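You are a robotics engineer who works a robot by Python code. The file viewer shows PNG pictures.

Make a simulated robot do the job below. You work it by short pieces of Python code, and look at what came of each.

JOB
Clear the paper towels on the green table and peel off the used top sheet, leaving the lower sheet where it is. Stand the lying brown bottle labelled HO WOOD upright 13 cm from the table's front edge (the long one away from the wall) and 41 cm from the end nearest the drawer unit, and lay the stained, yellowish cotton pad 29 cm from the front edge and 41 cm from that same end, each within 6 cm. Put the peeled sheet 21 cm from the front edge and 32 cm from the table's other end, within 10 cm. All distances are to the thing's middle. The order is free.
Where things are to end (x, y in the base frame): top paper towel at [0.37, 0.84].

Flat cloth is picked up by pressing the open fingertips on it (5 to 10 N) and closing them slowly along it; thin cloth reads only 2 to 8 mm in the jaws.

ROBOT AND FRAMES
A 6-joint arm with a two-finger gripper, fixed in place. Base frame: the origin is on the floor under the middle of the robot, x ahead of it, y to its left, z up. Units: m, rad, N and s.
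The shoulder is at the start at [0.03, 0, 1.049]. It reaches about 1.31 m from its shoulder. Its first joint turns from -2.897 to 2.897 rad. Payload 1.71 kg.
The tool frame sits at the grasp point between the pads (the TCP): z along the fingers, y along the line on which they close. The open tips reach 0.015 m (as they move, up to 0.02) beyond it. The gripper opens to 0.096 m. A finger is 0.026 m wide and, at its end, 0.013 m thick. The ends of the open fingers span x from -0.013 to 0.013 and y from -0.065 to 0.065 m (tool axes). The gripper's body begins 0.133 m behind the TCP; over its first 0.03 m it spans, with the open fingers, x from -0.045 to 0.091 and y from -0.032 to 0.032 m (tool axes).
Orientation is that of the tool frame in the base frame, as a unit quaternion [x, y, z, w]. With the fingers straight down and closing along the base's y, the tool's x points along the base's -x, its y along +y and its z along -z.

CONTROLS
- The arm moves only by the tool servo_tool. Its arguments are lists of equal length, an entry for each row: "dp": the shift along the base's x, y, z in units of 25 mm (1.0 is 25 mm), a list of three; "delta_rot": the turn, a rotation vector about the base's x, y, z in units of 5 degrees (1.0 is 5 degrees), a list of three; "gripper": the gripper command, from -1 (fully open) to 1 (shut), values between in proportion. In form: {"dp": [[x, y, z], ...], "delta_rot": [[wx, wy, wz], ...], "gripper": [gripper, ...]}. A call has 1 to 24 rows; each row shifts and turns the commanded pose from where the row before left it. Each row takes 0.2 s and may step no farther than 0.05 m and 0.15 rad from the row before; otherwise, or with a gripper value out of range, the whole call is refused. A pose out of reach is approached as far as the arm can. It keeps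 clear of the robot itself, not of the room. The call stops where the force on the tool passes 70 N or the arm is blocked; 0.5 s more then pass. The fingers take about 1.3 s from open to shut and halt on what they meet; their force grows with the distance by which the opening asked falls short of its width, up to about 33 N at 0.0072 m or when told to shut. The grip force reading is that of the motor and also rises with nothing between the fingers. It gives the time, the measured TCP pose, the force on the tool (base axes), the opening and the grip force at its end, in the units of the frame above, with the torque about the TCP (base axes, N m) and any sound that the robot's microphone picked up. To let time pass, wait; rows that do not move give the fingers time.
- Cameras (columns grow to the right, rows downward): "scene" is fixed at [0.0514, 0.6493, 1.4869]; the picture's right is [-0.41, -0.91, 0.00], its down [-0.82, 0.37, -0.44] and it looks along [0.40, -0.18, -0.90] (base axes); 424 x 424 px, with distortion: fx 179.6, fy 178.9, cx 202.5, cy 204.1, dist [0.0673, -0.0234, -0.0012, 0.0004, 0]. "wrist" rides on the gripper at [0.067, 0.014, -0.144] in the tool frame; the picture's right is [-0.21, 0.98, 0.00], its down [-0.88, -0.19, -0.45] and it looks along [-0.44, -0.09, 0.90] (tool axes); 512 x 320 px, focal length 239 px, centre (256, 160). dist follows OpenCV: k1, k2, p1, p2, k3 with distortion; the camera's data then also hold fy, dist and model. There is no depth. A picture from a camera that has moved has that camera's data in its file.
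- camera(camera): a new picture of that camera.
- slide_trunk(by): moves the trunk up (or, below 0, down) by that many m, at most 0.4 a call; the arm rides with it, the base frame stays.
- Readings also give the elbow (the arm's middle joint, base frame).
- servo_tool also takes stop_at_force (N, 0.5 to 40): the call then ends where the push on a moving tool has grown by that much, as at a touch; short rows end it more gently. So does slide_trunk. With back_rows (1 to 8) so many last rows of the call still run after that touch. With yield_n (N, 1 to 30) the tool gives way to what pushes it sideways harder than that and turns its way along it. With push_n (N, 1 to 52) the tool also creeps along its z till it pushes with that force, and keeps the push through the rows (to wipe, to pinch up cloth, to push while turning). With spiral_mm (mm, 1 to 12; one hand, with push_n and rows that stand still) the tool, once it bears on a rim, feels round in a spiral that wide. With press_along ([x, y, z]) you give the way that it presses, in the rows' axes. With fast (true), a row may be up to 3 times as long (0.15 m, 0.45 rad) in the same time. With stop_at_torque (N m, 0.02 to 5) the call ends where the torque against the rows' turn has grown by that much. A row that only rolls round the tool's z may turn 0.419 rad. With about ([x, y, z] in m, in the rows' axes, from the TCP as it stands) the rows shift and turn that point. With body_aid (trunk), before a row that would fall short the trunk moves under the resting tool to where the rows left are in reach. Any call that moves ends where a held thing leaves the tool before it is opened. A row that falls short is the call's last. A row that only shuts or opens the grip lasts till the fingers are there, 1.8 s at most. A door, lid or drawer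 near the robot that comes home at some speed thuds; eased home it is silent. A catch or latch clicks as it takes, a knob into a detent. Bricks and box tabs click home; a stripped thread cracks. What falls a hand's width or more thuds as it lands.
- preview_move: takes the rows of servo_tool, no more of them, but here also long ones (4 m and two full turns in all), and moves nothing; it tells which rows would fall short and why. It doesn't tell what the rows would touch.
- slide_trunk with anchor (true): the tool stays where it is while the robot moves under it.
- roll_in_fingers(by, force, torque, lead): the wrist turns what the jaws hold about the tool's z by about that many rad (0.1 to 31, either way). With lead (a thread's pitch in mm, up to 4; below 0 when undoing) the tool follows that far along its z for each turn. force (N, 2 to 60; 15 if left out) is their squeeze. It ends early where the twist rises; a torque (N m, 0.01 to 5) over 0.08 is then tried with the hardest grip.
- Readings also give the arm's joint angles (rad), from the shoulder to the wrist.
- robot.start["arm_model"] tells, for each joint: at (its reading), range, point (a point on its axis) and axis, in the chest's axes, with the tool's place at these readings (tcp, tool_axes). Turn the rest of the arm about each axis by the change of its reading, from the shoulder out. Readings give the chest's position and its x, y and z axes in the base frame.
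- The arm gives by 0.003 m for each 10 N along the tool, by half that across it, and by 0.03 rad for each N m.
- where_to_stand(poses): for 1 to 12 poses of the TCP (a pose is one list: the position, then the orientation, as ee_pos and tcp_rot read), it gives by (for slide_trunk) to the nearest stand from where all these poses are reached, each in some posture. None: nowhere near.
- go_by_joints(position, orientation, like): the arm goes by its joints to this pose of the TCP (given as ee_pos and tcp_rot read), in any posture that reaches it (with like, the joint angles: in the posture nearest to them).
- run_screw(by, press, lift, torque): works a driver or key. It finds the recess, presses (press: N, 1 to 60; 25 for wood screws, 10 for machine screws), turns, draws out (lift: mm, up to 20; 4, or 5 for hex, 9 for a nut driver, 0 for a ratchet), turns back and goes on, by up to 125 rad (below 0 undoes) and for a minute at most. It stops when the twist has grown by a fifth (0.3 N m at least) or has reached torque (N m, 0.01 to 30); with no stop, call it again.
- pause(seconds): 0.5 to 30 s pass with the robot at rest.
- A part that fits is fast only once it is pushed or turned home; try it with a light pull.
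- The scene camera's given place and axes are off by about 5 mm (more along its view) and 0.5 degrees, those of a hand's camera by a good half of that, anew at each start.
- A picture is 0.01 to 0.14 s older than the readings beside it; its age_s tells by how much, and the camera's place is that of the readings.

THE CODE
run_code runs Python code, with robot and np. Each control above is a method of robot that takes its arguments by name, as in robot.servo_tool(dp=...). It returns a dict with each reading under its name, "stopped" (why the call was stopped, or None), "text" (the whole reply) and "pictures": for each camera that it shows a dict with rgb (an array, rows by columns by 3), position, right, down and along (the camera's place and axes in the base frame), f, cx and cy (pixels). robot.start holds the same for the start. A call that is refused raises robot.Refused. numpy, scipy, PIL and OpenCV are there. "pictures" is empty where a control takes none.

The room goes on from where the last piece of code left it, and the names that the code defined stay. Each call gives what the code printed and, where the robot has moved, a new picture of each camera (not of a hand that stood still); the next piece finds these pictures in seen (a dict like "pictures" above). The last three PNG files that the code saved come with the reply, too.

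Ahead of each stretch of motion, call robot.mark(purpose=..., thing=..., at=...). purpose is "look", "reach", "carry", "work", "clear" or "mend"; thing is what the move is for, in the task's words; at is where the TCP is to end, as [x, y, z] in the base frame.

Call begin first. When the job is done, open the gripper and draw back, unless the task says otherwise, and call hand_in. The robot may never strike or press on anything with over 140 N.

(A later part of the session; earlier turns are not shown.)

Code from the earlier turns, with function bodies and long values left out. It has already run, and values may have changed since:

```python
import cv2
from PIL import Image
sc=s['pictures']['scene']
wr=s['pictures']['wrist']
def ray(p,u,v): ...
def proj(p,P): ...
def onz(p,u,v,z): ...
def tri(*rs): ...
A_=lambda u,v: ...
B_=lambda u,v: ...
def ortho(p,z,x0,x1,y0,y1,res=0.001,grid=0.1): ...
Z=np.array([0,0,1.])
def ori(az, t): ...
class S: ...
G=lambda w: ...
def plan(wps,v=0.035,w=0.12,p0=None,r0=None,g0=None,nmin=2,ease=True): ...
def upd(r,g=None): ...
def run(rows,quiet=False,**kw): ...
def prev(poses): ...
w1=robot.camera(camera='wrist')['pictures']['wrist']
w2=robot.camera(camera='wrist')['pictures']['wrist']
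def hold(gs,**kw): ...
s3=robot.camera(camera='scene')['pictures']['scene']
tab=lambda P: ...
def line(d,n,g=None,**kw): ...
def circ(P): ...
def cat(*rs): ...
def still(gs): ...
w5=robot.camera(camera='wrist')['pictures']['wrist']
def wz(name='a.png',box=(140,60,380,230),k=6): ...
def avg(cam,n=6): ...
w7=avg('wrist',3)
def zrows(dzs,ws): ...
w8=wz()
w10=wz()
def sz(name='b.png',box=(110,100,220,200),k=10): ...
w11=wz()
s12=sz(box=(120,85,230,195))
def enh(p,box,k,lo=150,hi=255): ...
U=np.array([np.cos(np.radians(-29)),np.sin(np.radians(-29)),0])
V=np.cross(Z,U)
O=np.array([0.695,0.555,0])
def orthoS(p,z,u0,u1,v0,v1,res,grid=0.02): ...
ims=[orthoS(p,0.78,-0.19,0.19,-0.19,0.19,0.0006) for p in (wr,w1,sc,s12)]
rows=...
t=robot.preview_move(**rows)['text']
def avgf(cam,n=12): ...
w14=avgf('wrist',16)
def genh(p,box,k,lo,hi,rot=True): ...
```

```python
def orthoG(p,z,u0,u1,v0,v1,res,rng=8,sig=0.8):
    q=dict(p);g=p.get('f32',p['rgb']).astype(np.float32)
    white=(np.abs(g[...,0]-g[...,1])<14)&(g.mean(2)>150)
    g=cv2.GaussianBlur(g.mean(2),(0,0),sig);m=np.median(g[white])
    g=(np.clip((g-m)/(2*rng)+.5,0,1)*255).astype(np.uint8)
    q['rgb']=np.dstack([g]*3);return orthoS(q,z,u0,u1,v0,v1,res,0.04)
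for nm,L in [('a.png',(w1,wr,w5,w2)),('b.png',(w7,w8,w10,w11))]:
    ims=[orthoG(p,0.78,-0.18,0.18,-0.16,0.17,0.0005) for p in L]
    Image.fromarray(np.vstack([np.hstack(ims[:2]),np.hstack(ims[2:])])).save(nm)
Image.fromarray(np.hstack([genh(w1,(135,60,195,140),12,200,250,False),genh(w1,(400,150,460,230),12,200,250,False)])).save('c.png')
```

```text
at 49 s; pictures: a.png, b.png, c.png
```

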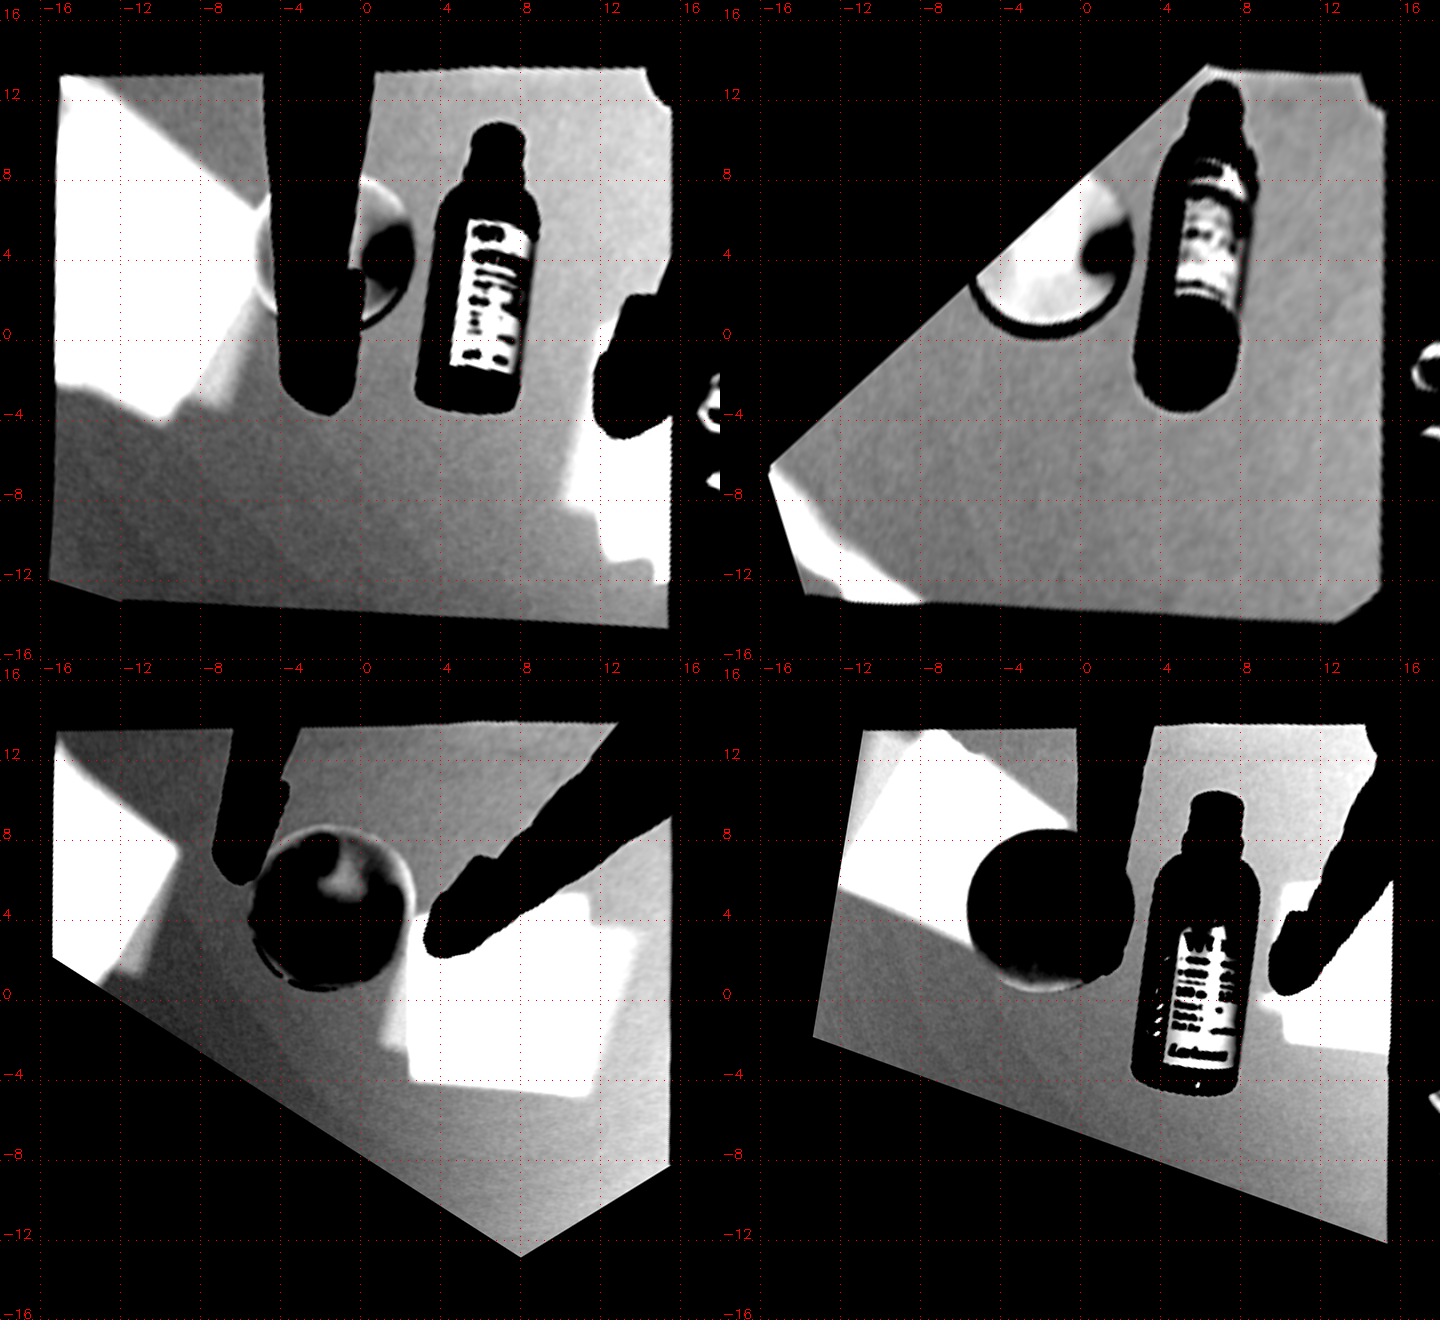

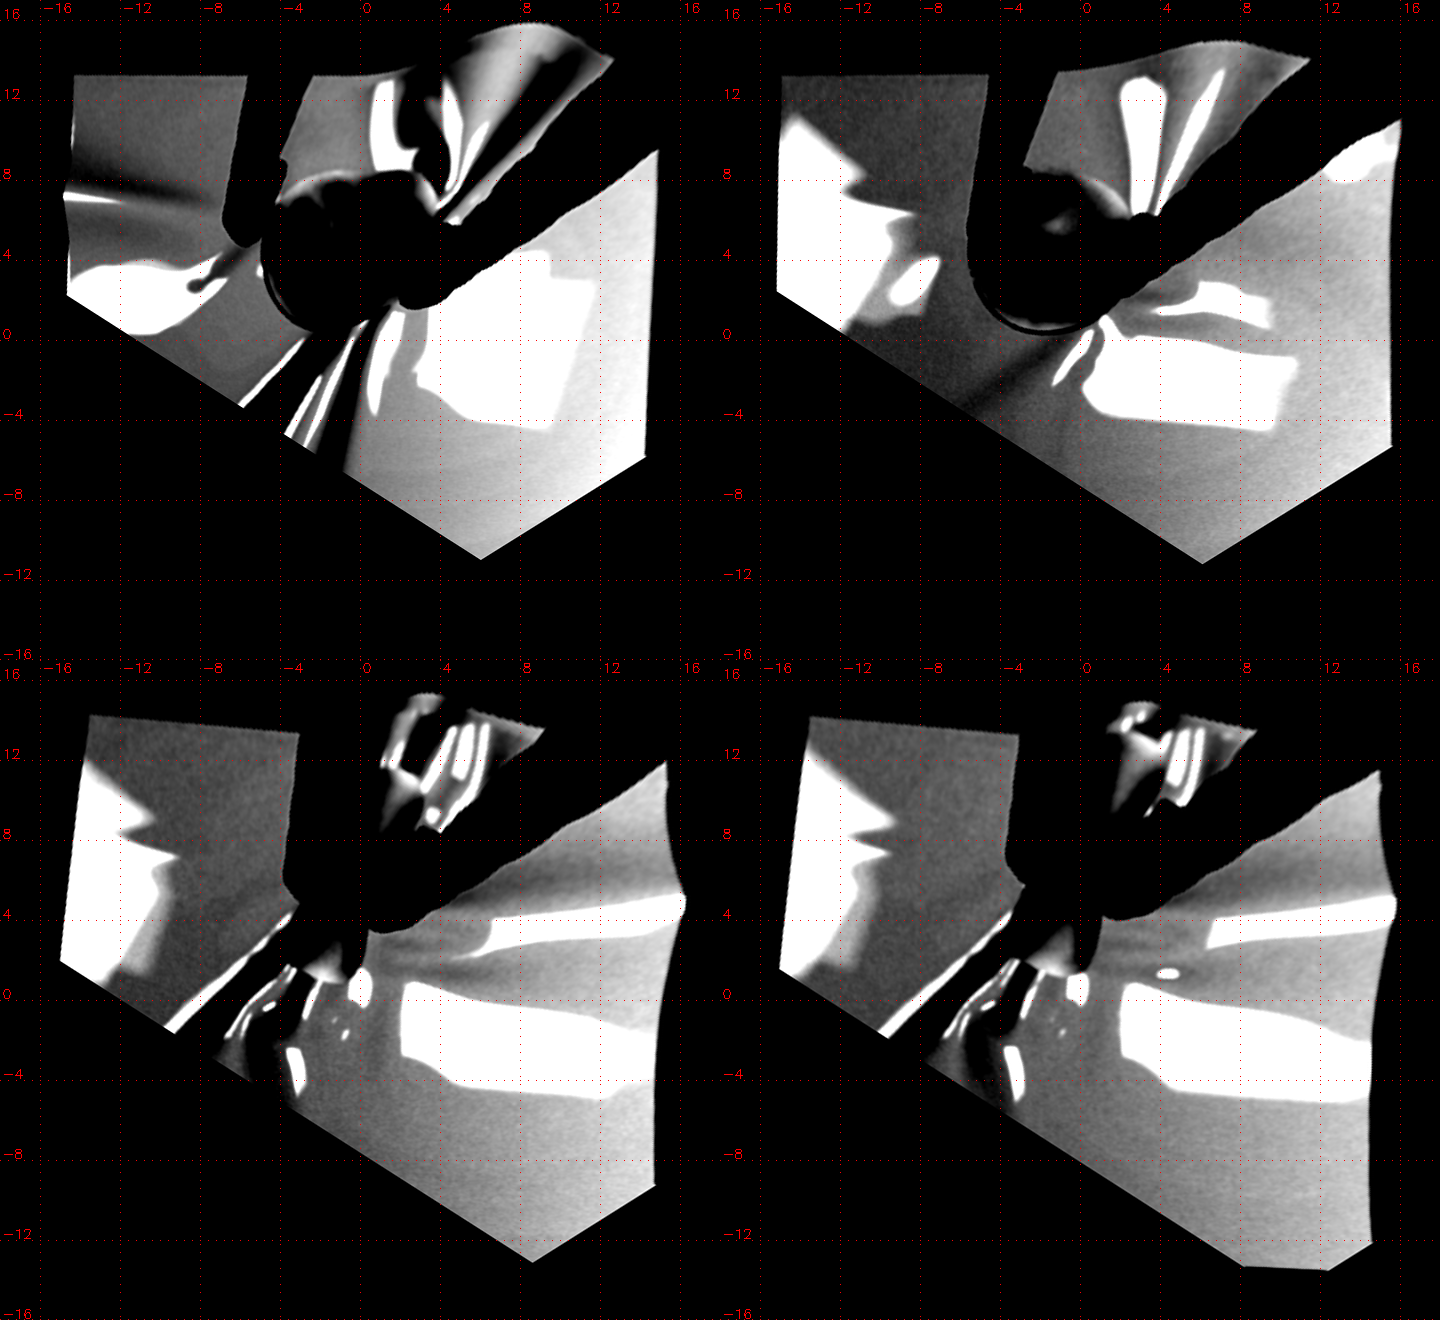

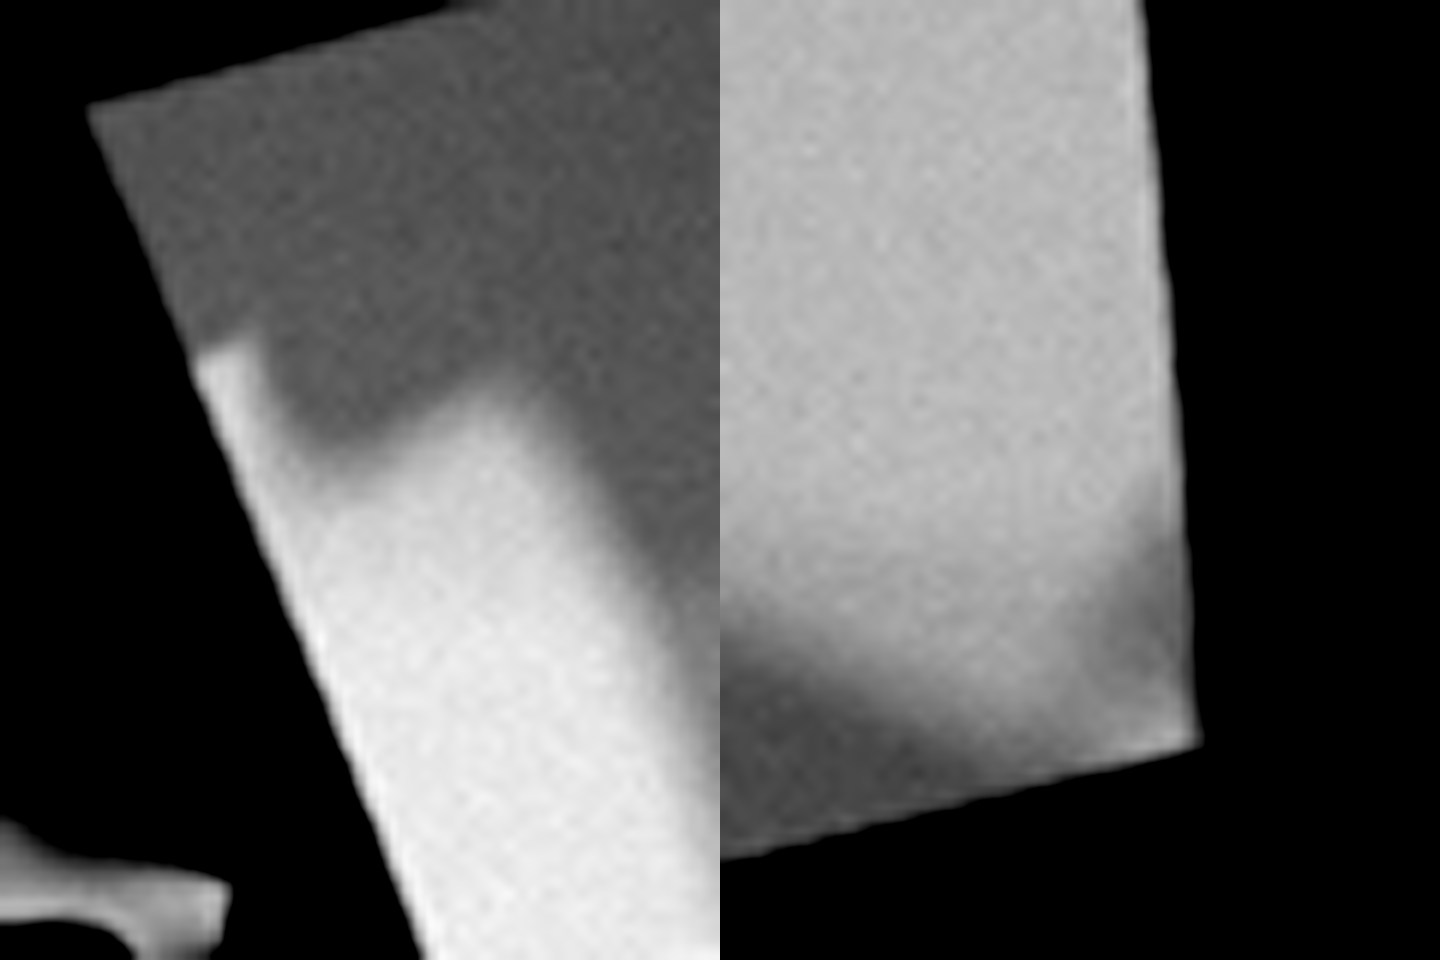

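```python
AZ=-35.7
rows=plan([([0.56,0.56,0.855],ori(30,28),None),([0.597,0.647,0.818],ori(AZ,25),G(0.042))],v=0.03,w=0.145)
t=robot.preview_move(**rows)['text'];print(len(rows['dp']),t)
assert 'every row' in t
robot.mark(purpose="reach",thing="used top sheet (middle of its edge)",at=[0.597,0.647,0.802])
r=run(rows,quiet=True)
w15=avgf('wrist',8)
r=run(zrows([-0.004,-0.004,-0.002]+[-0.001]*14,[0.042]*17),stop_at_force=4)
w16=avgf('wrist',8)
Image.fromarray(w16['rgb']).resize((1536,960),Image.BICUBIC).rotate(180).save('a.png')
m=np.median(w16['f32'][150:200,240:280]);print(m)
Image.fromarray(genh(w16,(100,60,420,260),4,m-15,m+15)).save('b.png')
```

```text
19 every row is in reach
17 rows; clock: 56.2
ee_pos: [0.5984, 0.6483, 0.8038]
tcp_rot: [0.297, 0.93, -0.065, 0.205]
contact_force: [0.1, -0.3, 1.3]
ft_torque: [0.02, -0.02, 0.01]
grip_width: 0.0412
grasp_force: 0.0
joint angles: [-0.99, 0.937, 0.0, 2.293, -0.447, 1.578, 1.607]
elbow: [0.2508, 0.3382, 1.3433]
joints allow a turn about the tool's z of: [1.396, -4.538]
trunk travel left (down, up): [-0.216, 0.174]
chest position: [0.0169, -0.0002, 1.0479]
chest axes: [[0.9999, 0.0, -0.0157], [0.0, 1.0, -0.0001], [0.0157, 0.0001, 0.9999]]
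stopped in row 11: the force on the tool changed by as much as was asked; the commanded pose now lies on the row's line, as far along as the tool got
197.875
at 56 s; pictures: scene, wrist, a.png, b.png
```

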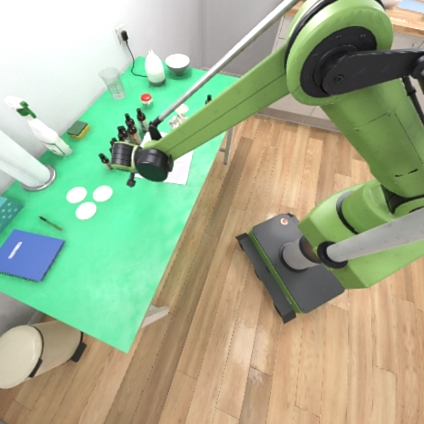

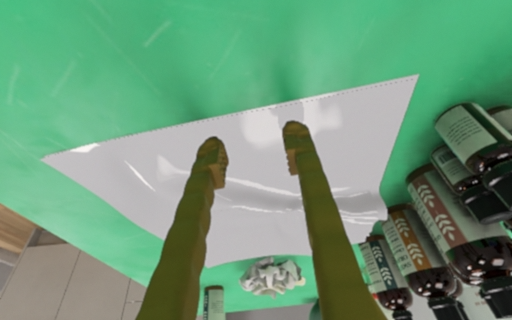

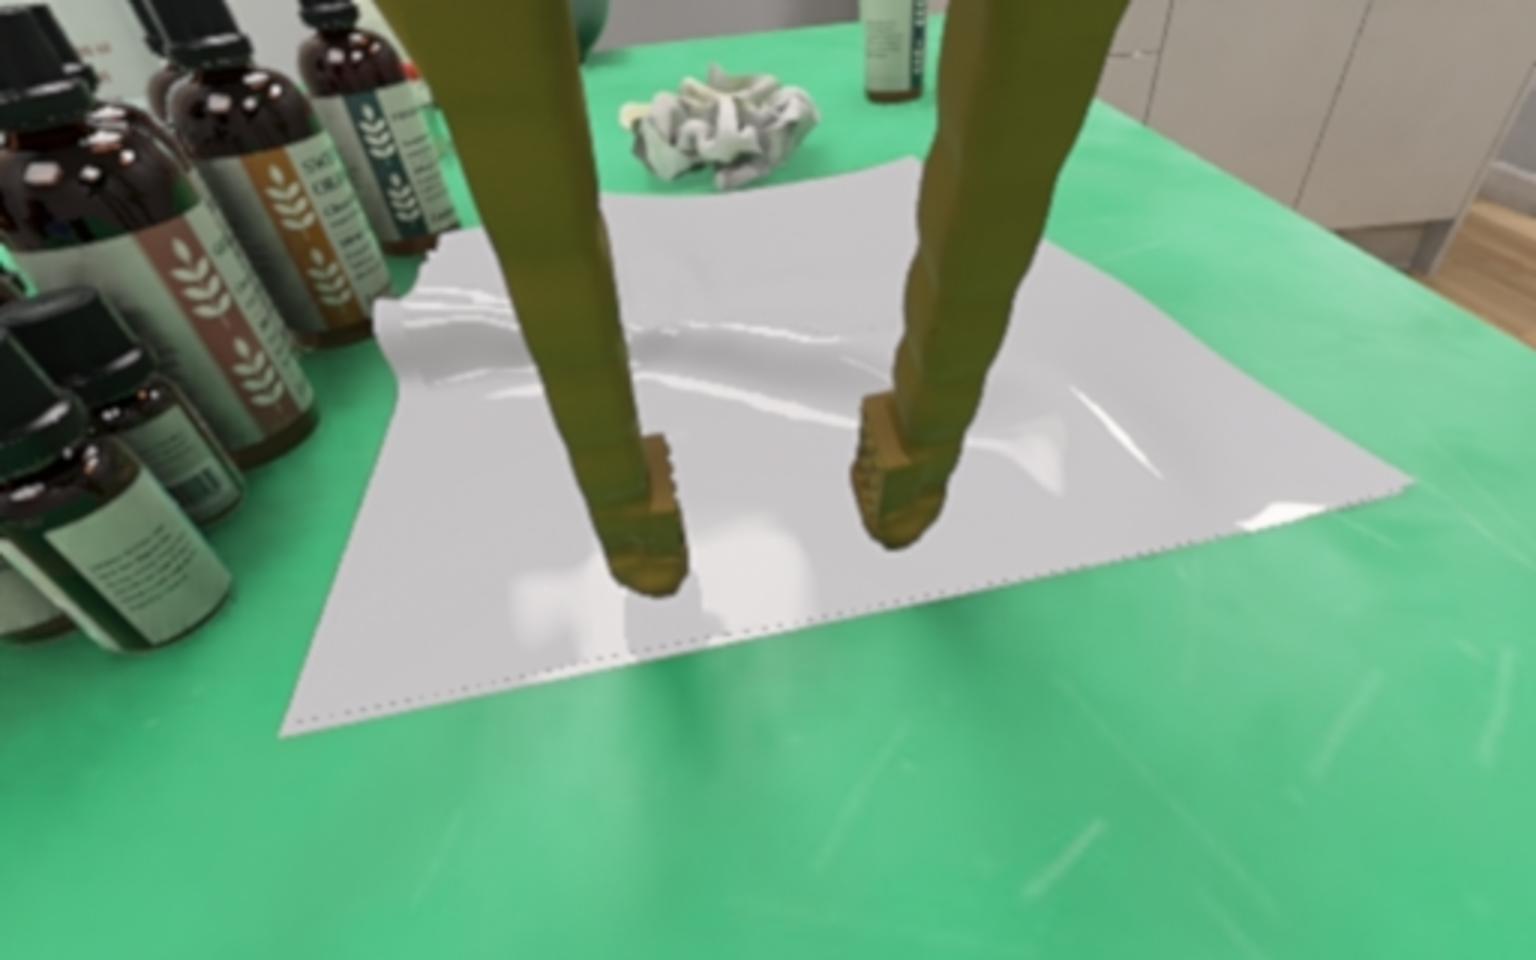

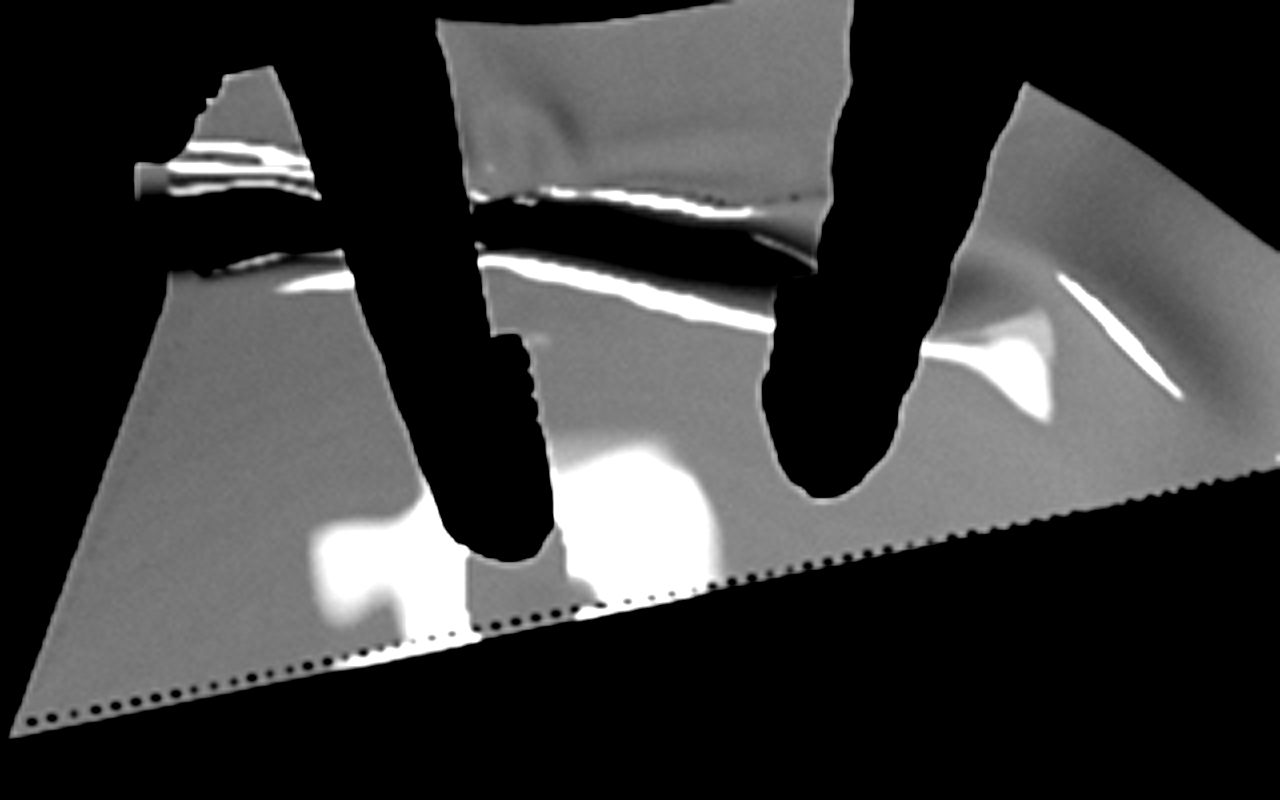

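```python
robot.mark(purpose="work",thing="used top sheet (pinch up a fold)",at=[0.598,0.648,0.803])
ws=[0.042,0.042,0.038,0.034,0.030,0.026,0.022,0.018,0.014,0.014,0.014]
r=run(zrows([-0.0005,-0.0005]+[0]*9,ws))
def lk(box=(170,70,340,220),k=6):
    w=avgf('wrist',10)
    g=w['f32'];white=(np.abs(g[...,0]-g[...,1])<14)&(g.mean(2)>150);m=np.median(g.mean(2)[white])
    Image.fromarray(w['rgb']).resize((1536,960),Image.BICUBIC).rotate(180).save('a.png')
    b=genh(w,box,k,m-30,m+20)
    Image.fromarray(np.hstack([enh(w,box,k,0)[::-1,::-1],np.dstack([b]*3)])).save('b.png');return w
w17=lk()
```

```text
11 rows; clock: 59.8
ee_pos: [0.597, 0.647, 0.8032]
tcp_rot: [0.296, 0.931, -0.065, 0.202]
contact_force: [0.1, 0.9, 3.2]
mean force: [0.23, -0.03, 3.93]
ft_torque: [-0.03, 0.01, 0.04]
grip_width: 0.0128
grasp_force: 0.1
joint angles: [-0.99, 0.935, 0.0, 2.293, -0.443, 1.578, 1.606]
elbow: [0.2503, 0.3368, 1.3427]
joints allow a turn about the tool's z of: [1.396, -4.538]
trunk travel left (down, up): [-0.216, 0.174]
chest position: [0.0169, -0.0003, 1.0479]
chest axes: [[0.9999, 0.0, -0.0156], [0.0, 1.0, 0.0], [0.0156, 0.0, 0.9999]]
at 60 s; pictures: scene, wrist, a.png
```

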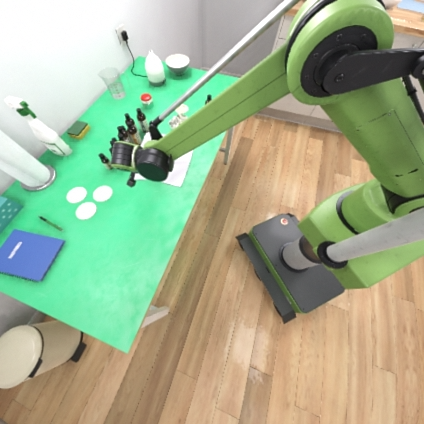

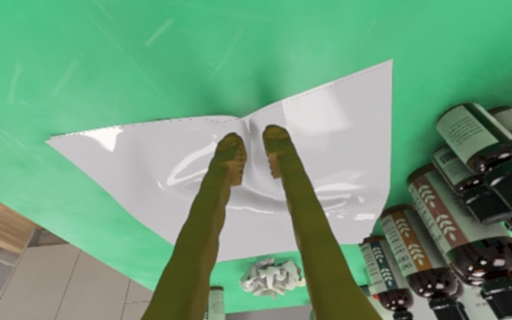

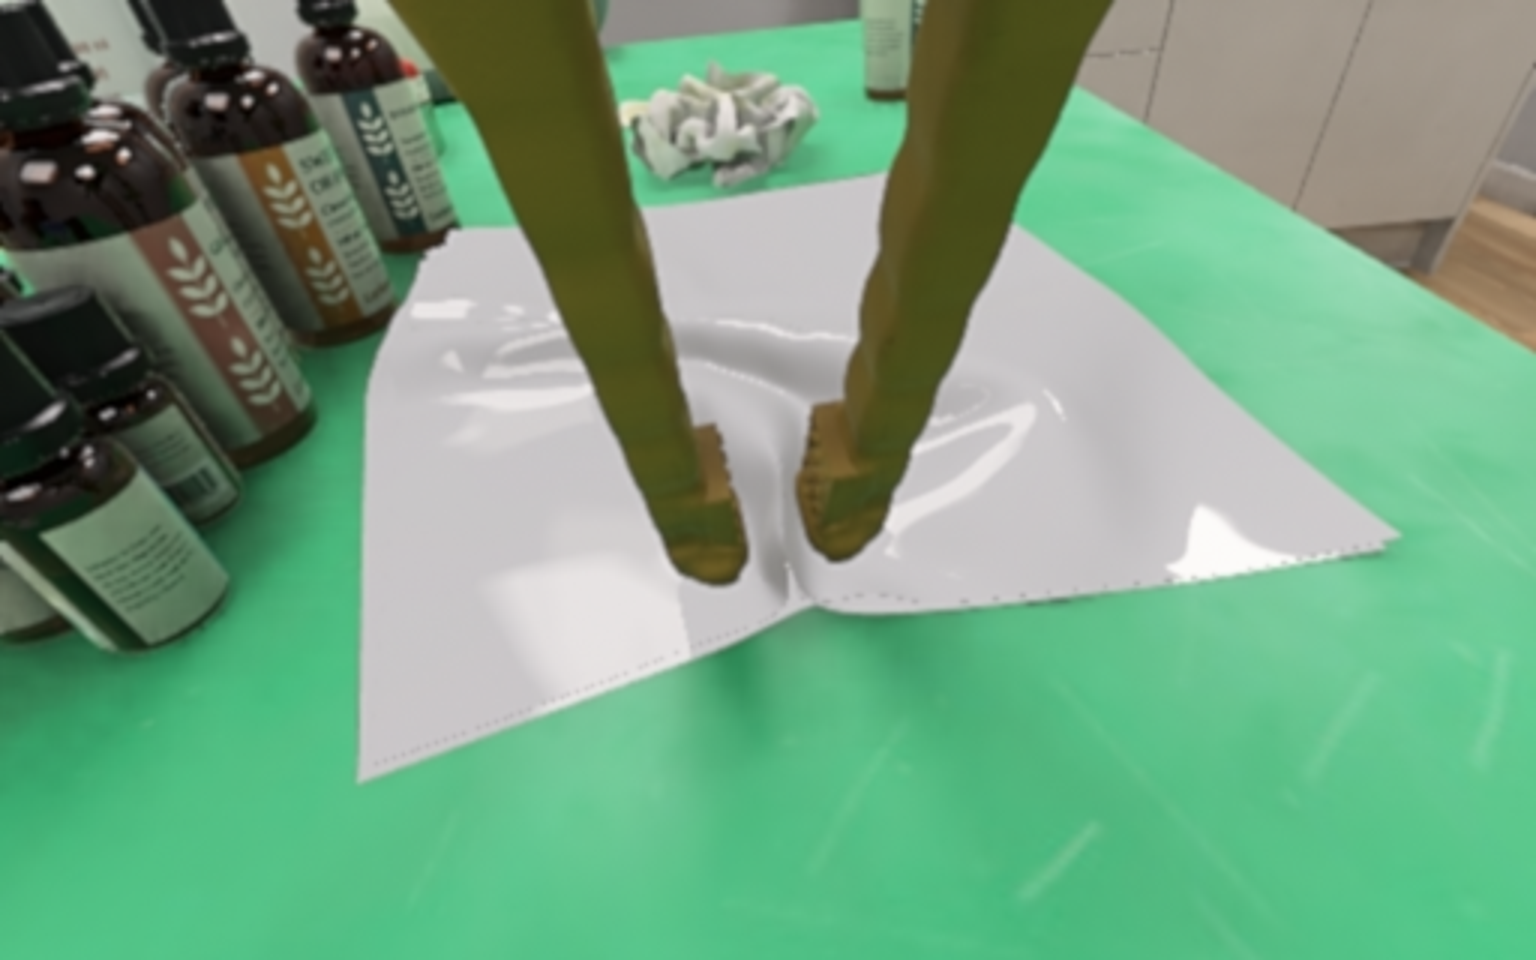

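```python
def show2(w,box=(190,85,320,215),k=6,name='b.png'):
    g=w['f32'];white=(np.abs(g[...,0]-g[...,1])<14)&(g.mean(2)>150);m=np.median(g.mean(2)[white])
    b=genh(w,box,k,m-30,m+20)
    Image.fromarray(np.hstack([enh(w,box,k,0)[::-1,::-1],np.dstack([b]*3)])).save(name)
def lk(box=(190,85,320,215),k=6):
    w=avgf('wrist',10)
    Image.fromarray(w['rgb']).resize((1536,960),Image.BICUBIC).rotate(180).save('a.png')
    show2(w,box,k);return w
show2(w17)
Image.fromarray(np.hstack([orthoS(p,0.78,-0.2,0.0,-0.16,0.16,0.0003) for p in (w16,w17)])).save('c.png')
```

```text
at 60 s; pictures: b.png, c.png
```

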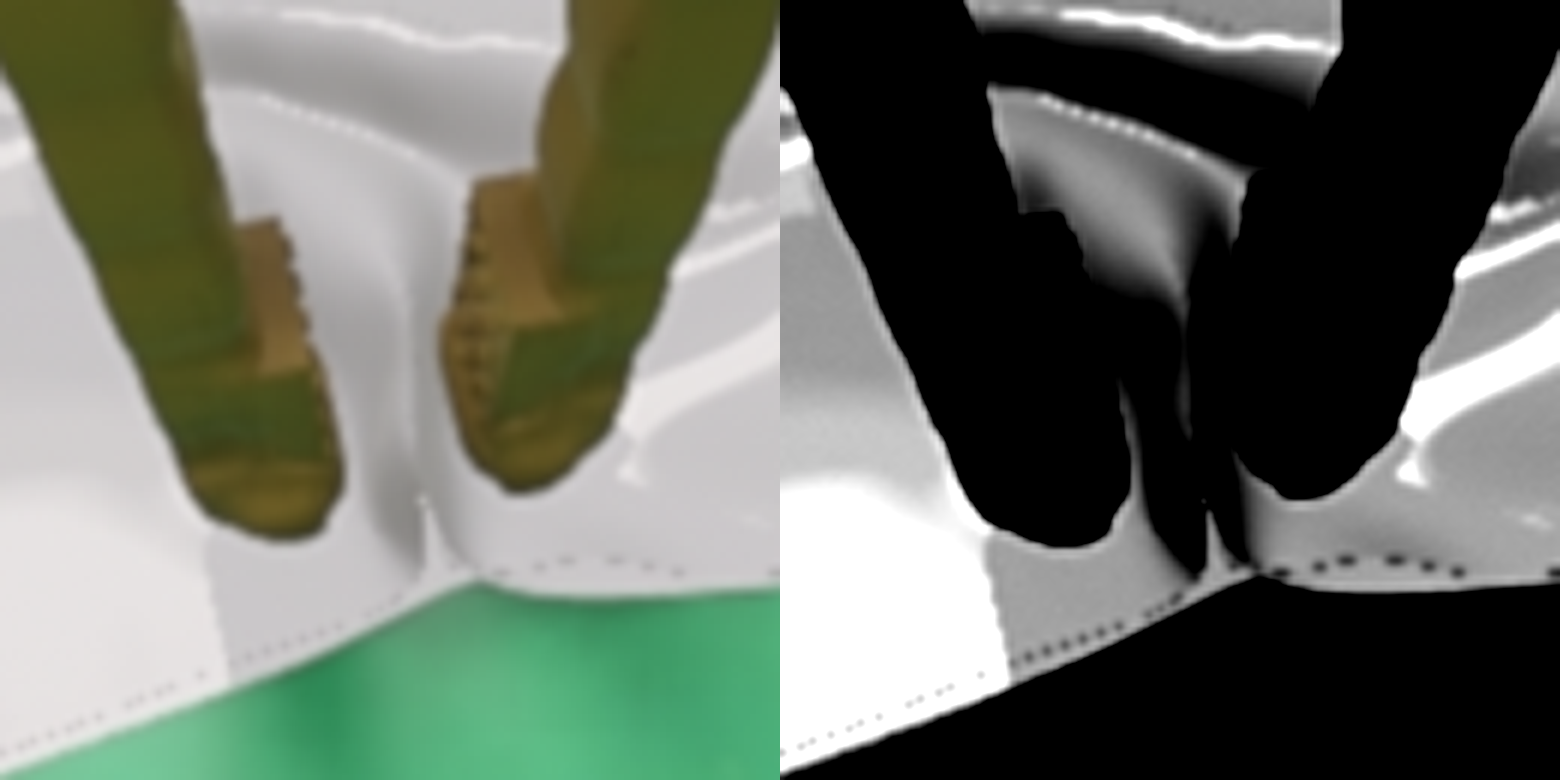

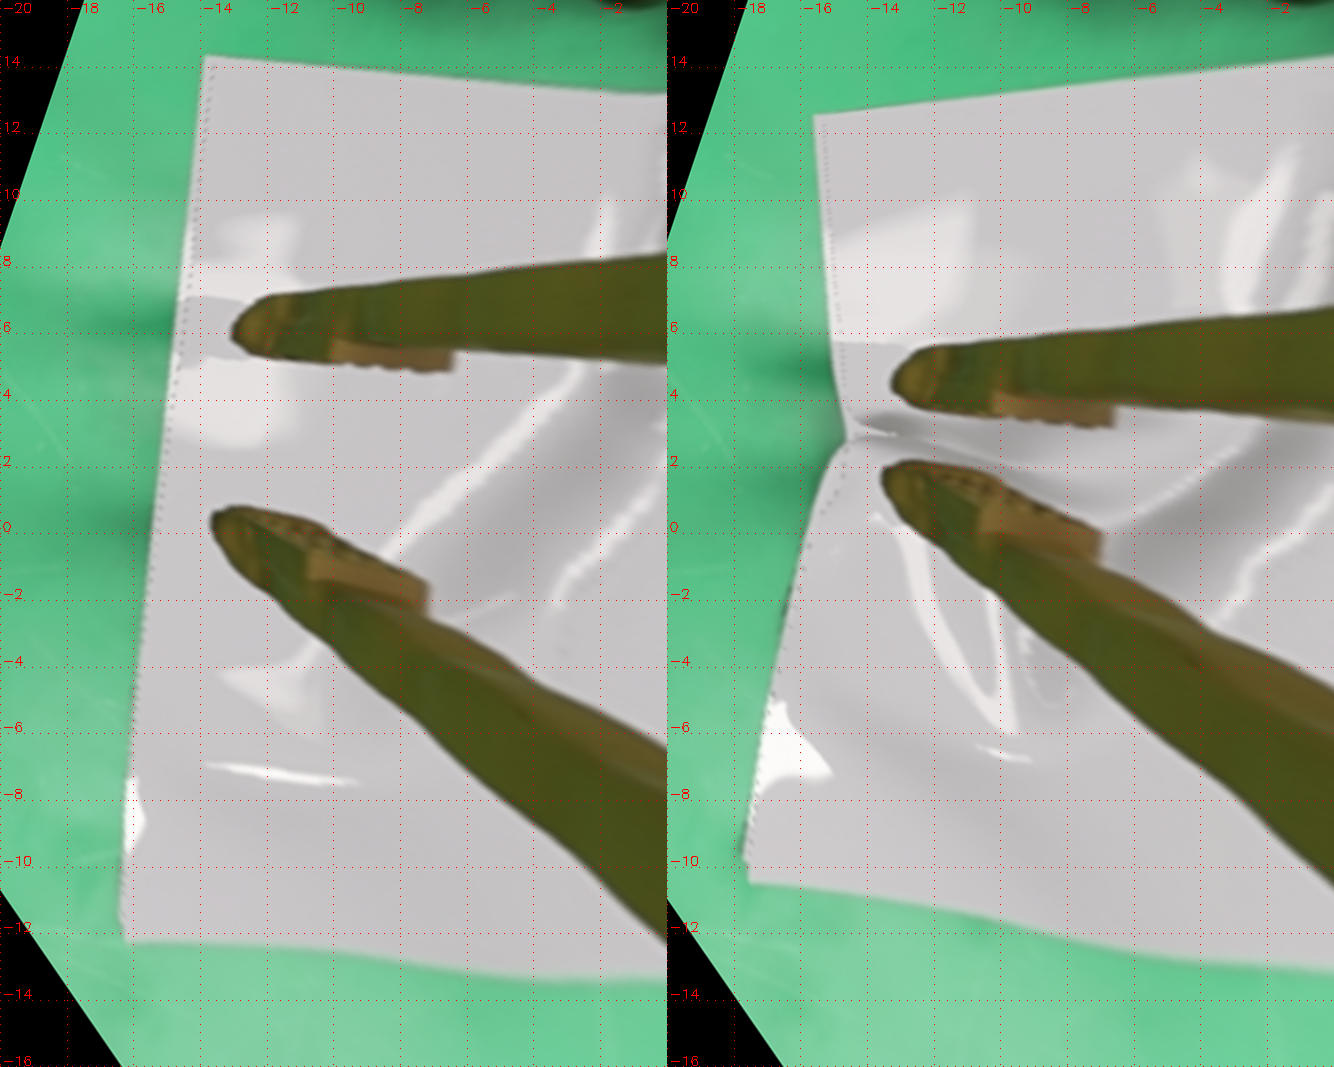

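```python
def oS(p,z,u0,u1,v0,v1,res,lo=None,hi=None,grid=0.01):
    q=dict(p);g=p.get('f32',p['rgb']).astype(np.float32)
    if lo is not None:
        white=(np.abs(g[...,0]-g[...,1])<14)&(g.mean(2)>150);m=np.median(g.mean(2)[white])
        g=np.dstack([np.clip((g.mean(2)-m-lo)/(hi-lo),0,1)*255]*3)
    q['rgb']=g.astype(np.uint8);return orthoS(q,z,u0,u1,v0,v1,res,grid)
Image.fromarray(np.vstack([np.hstack([oS(p,0.7805,-0.19,-0.13,-0.14,-0.08,0.0001) for p in L]) for L in ((w14,w15),(w16,w17))])).save('a.png')
Image.fromarray(np.vstack([oS(p,0.7805,-0.17,0.13,0.09,0.17,0.0002,-8,8,0.02) for p in (w15,w16,w17)])).save('b.png')
for p in (w14,w15,w16,w17):
    d=p['position']-O;print(d@U,d@V,d[2])
```

```text
-0.019818092370394995 -0.27921621230651794 0.8818
-0.2515052187151885 0.06078967806318091 0.9204
-0.24846501203756724 0.06087419644785093 0.9054
-0.24954403674148845 0.05993307706736429 0.9064
at 60 s; pictures: a.png, b.png
```

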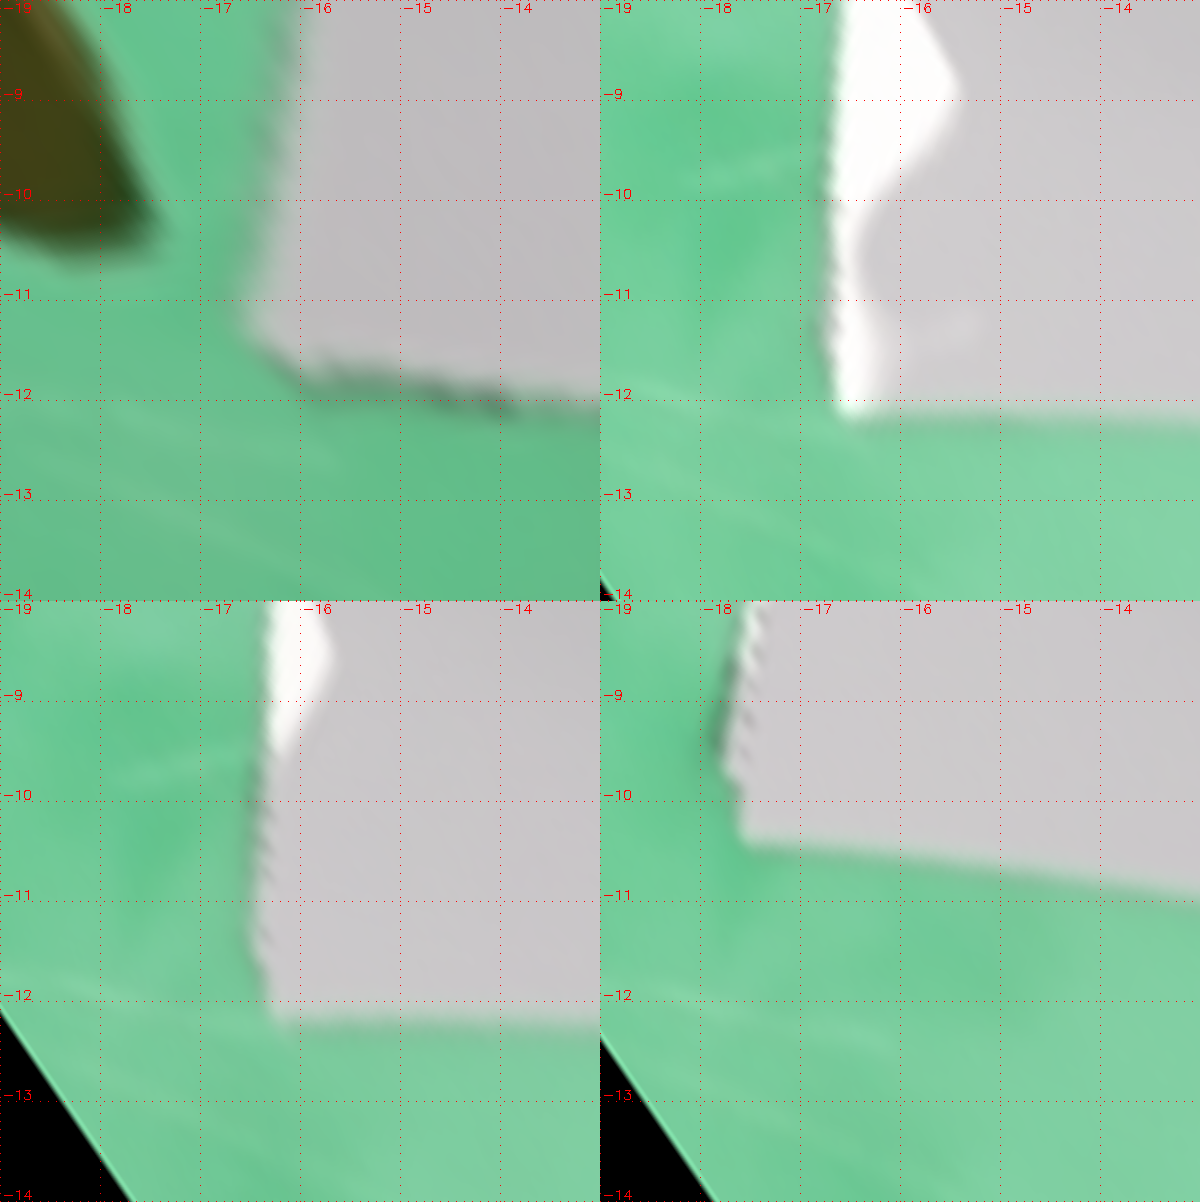

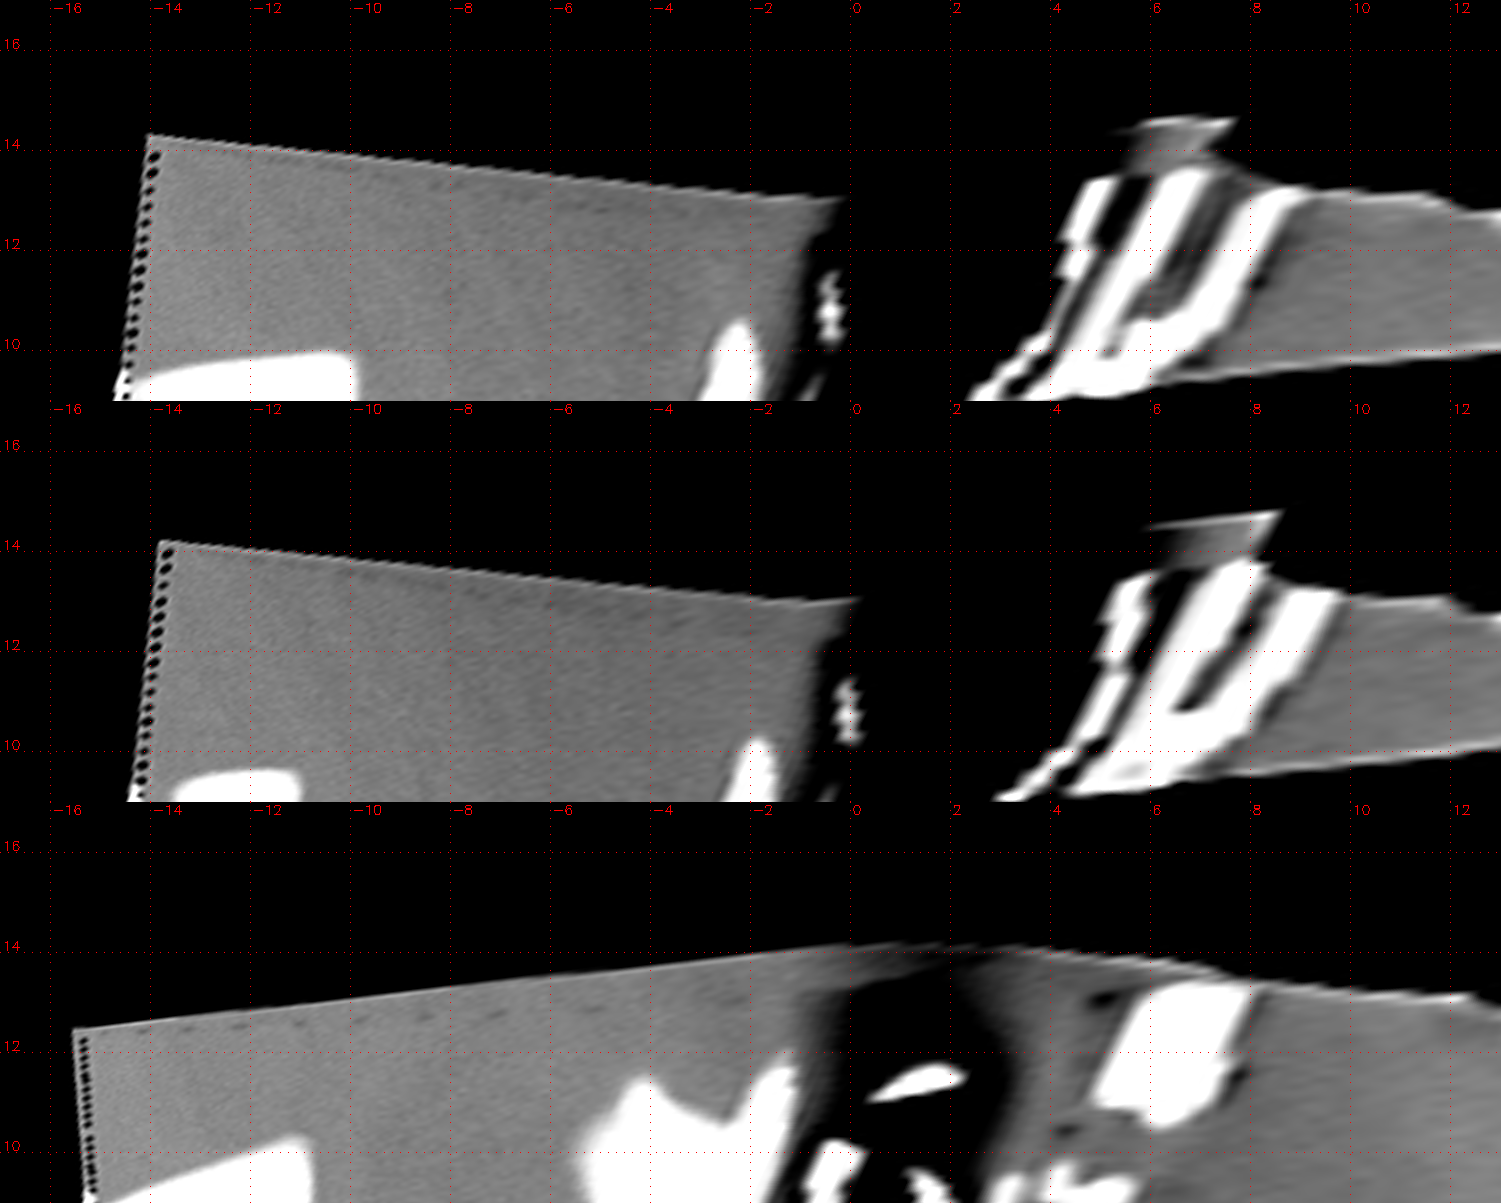

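```python
robot.mark(purpose="mend",thing="paper towels (smooth the fold that holds both sheets)",at=[0.597,0.647,0.803])
r=run(zrows([0,0,0,-0.0002,-0.0002,-0.0002,0],[0.019,0.024,0.029,0.034,0.039,0.0425,0.0425]),quiet=True)
w18=avgf('wrist',2)
Pf=O+0.10*U-0.14*V+0.83*Z
rows=plan([([0.60,0.635,0.84],ori(AZ+5,25),None),([0.66,0.50,0.86],ori(15,28),None),(Pf,ori(58,30),None)],v=0.03,w=0.145)
t=robot.preview_move(**rows)['text'];print(len(rows['dp']),t)
assert 'every row' in t
robot.mark(purpose="reach",thing="used top sheet (its overhanging front edge)",at=[0.717,0.388,0.803])
r=run(rows)
w19=lk(box=(150,50,350,200),k=4)
Image.fromarray(orthoS(w19,0.7805,-0.12,0.2,-0.2,0.0,0.00021)).save('c.png')
```

```text
15 every row is in reach
15 rows; clock: 66.0
ee_pos: [0.7162, 0.3848, 0.8276]
tcp_rot: [-0.465, 0.846, 0.128, 0.227]
contact_force: [0.3, -0.2, -0.1]
ft_torque: [0.03, 0.0, 0.01]
grip_width: 0.0421
grasp_force: 0.1
joint angles: [-0.431, 0.668, 0.0, 2.557, 0.307, 1.124, -0.648]
elbow: [0.3093, 0.1301, 1.4431]
joints allow a turn about the tool's z of: [3.665, -2.269]
trunk travel left (down, up): [-0.216, 0.174]
chest position: [0.0172, -0.0004, 1.0479]
chest axes: [[0.9999, 0.0, -0.0159], [0.0, 1.0, 0.0], [0.0159, 0.0, 0.9999]]
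at 66 s; pictures: scene, wrist, a.png, b.png, c.png
```

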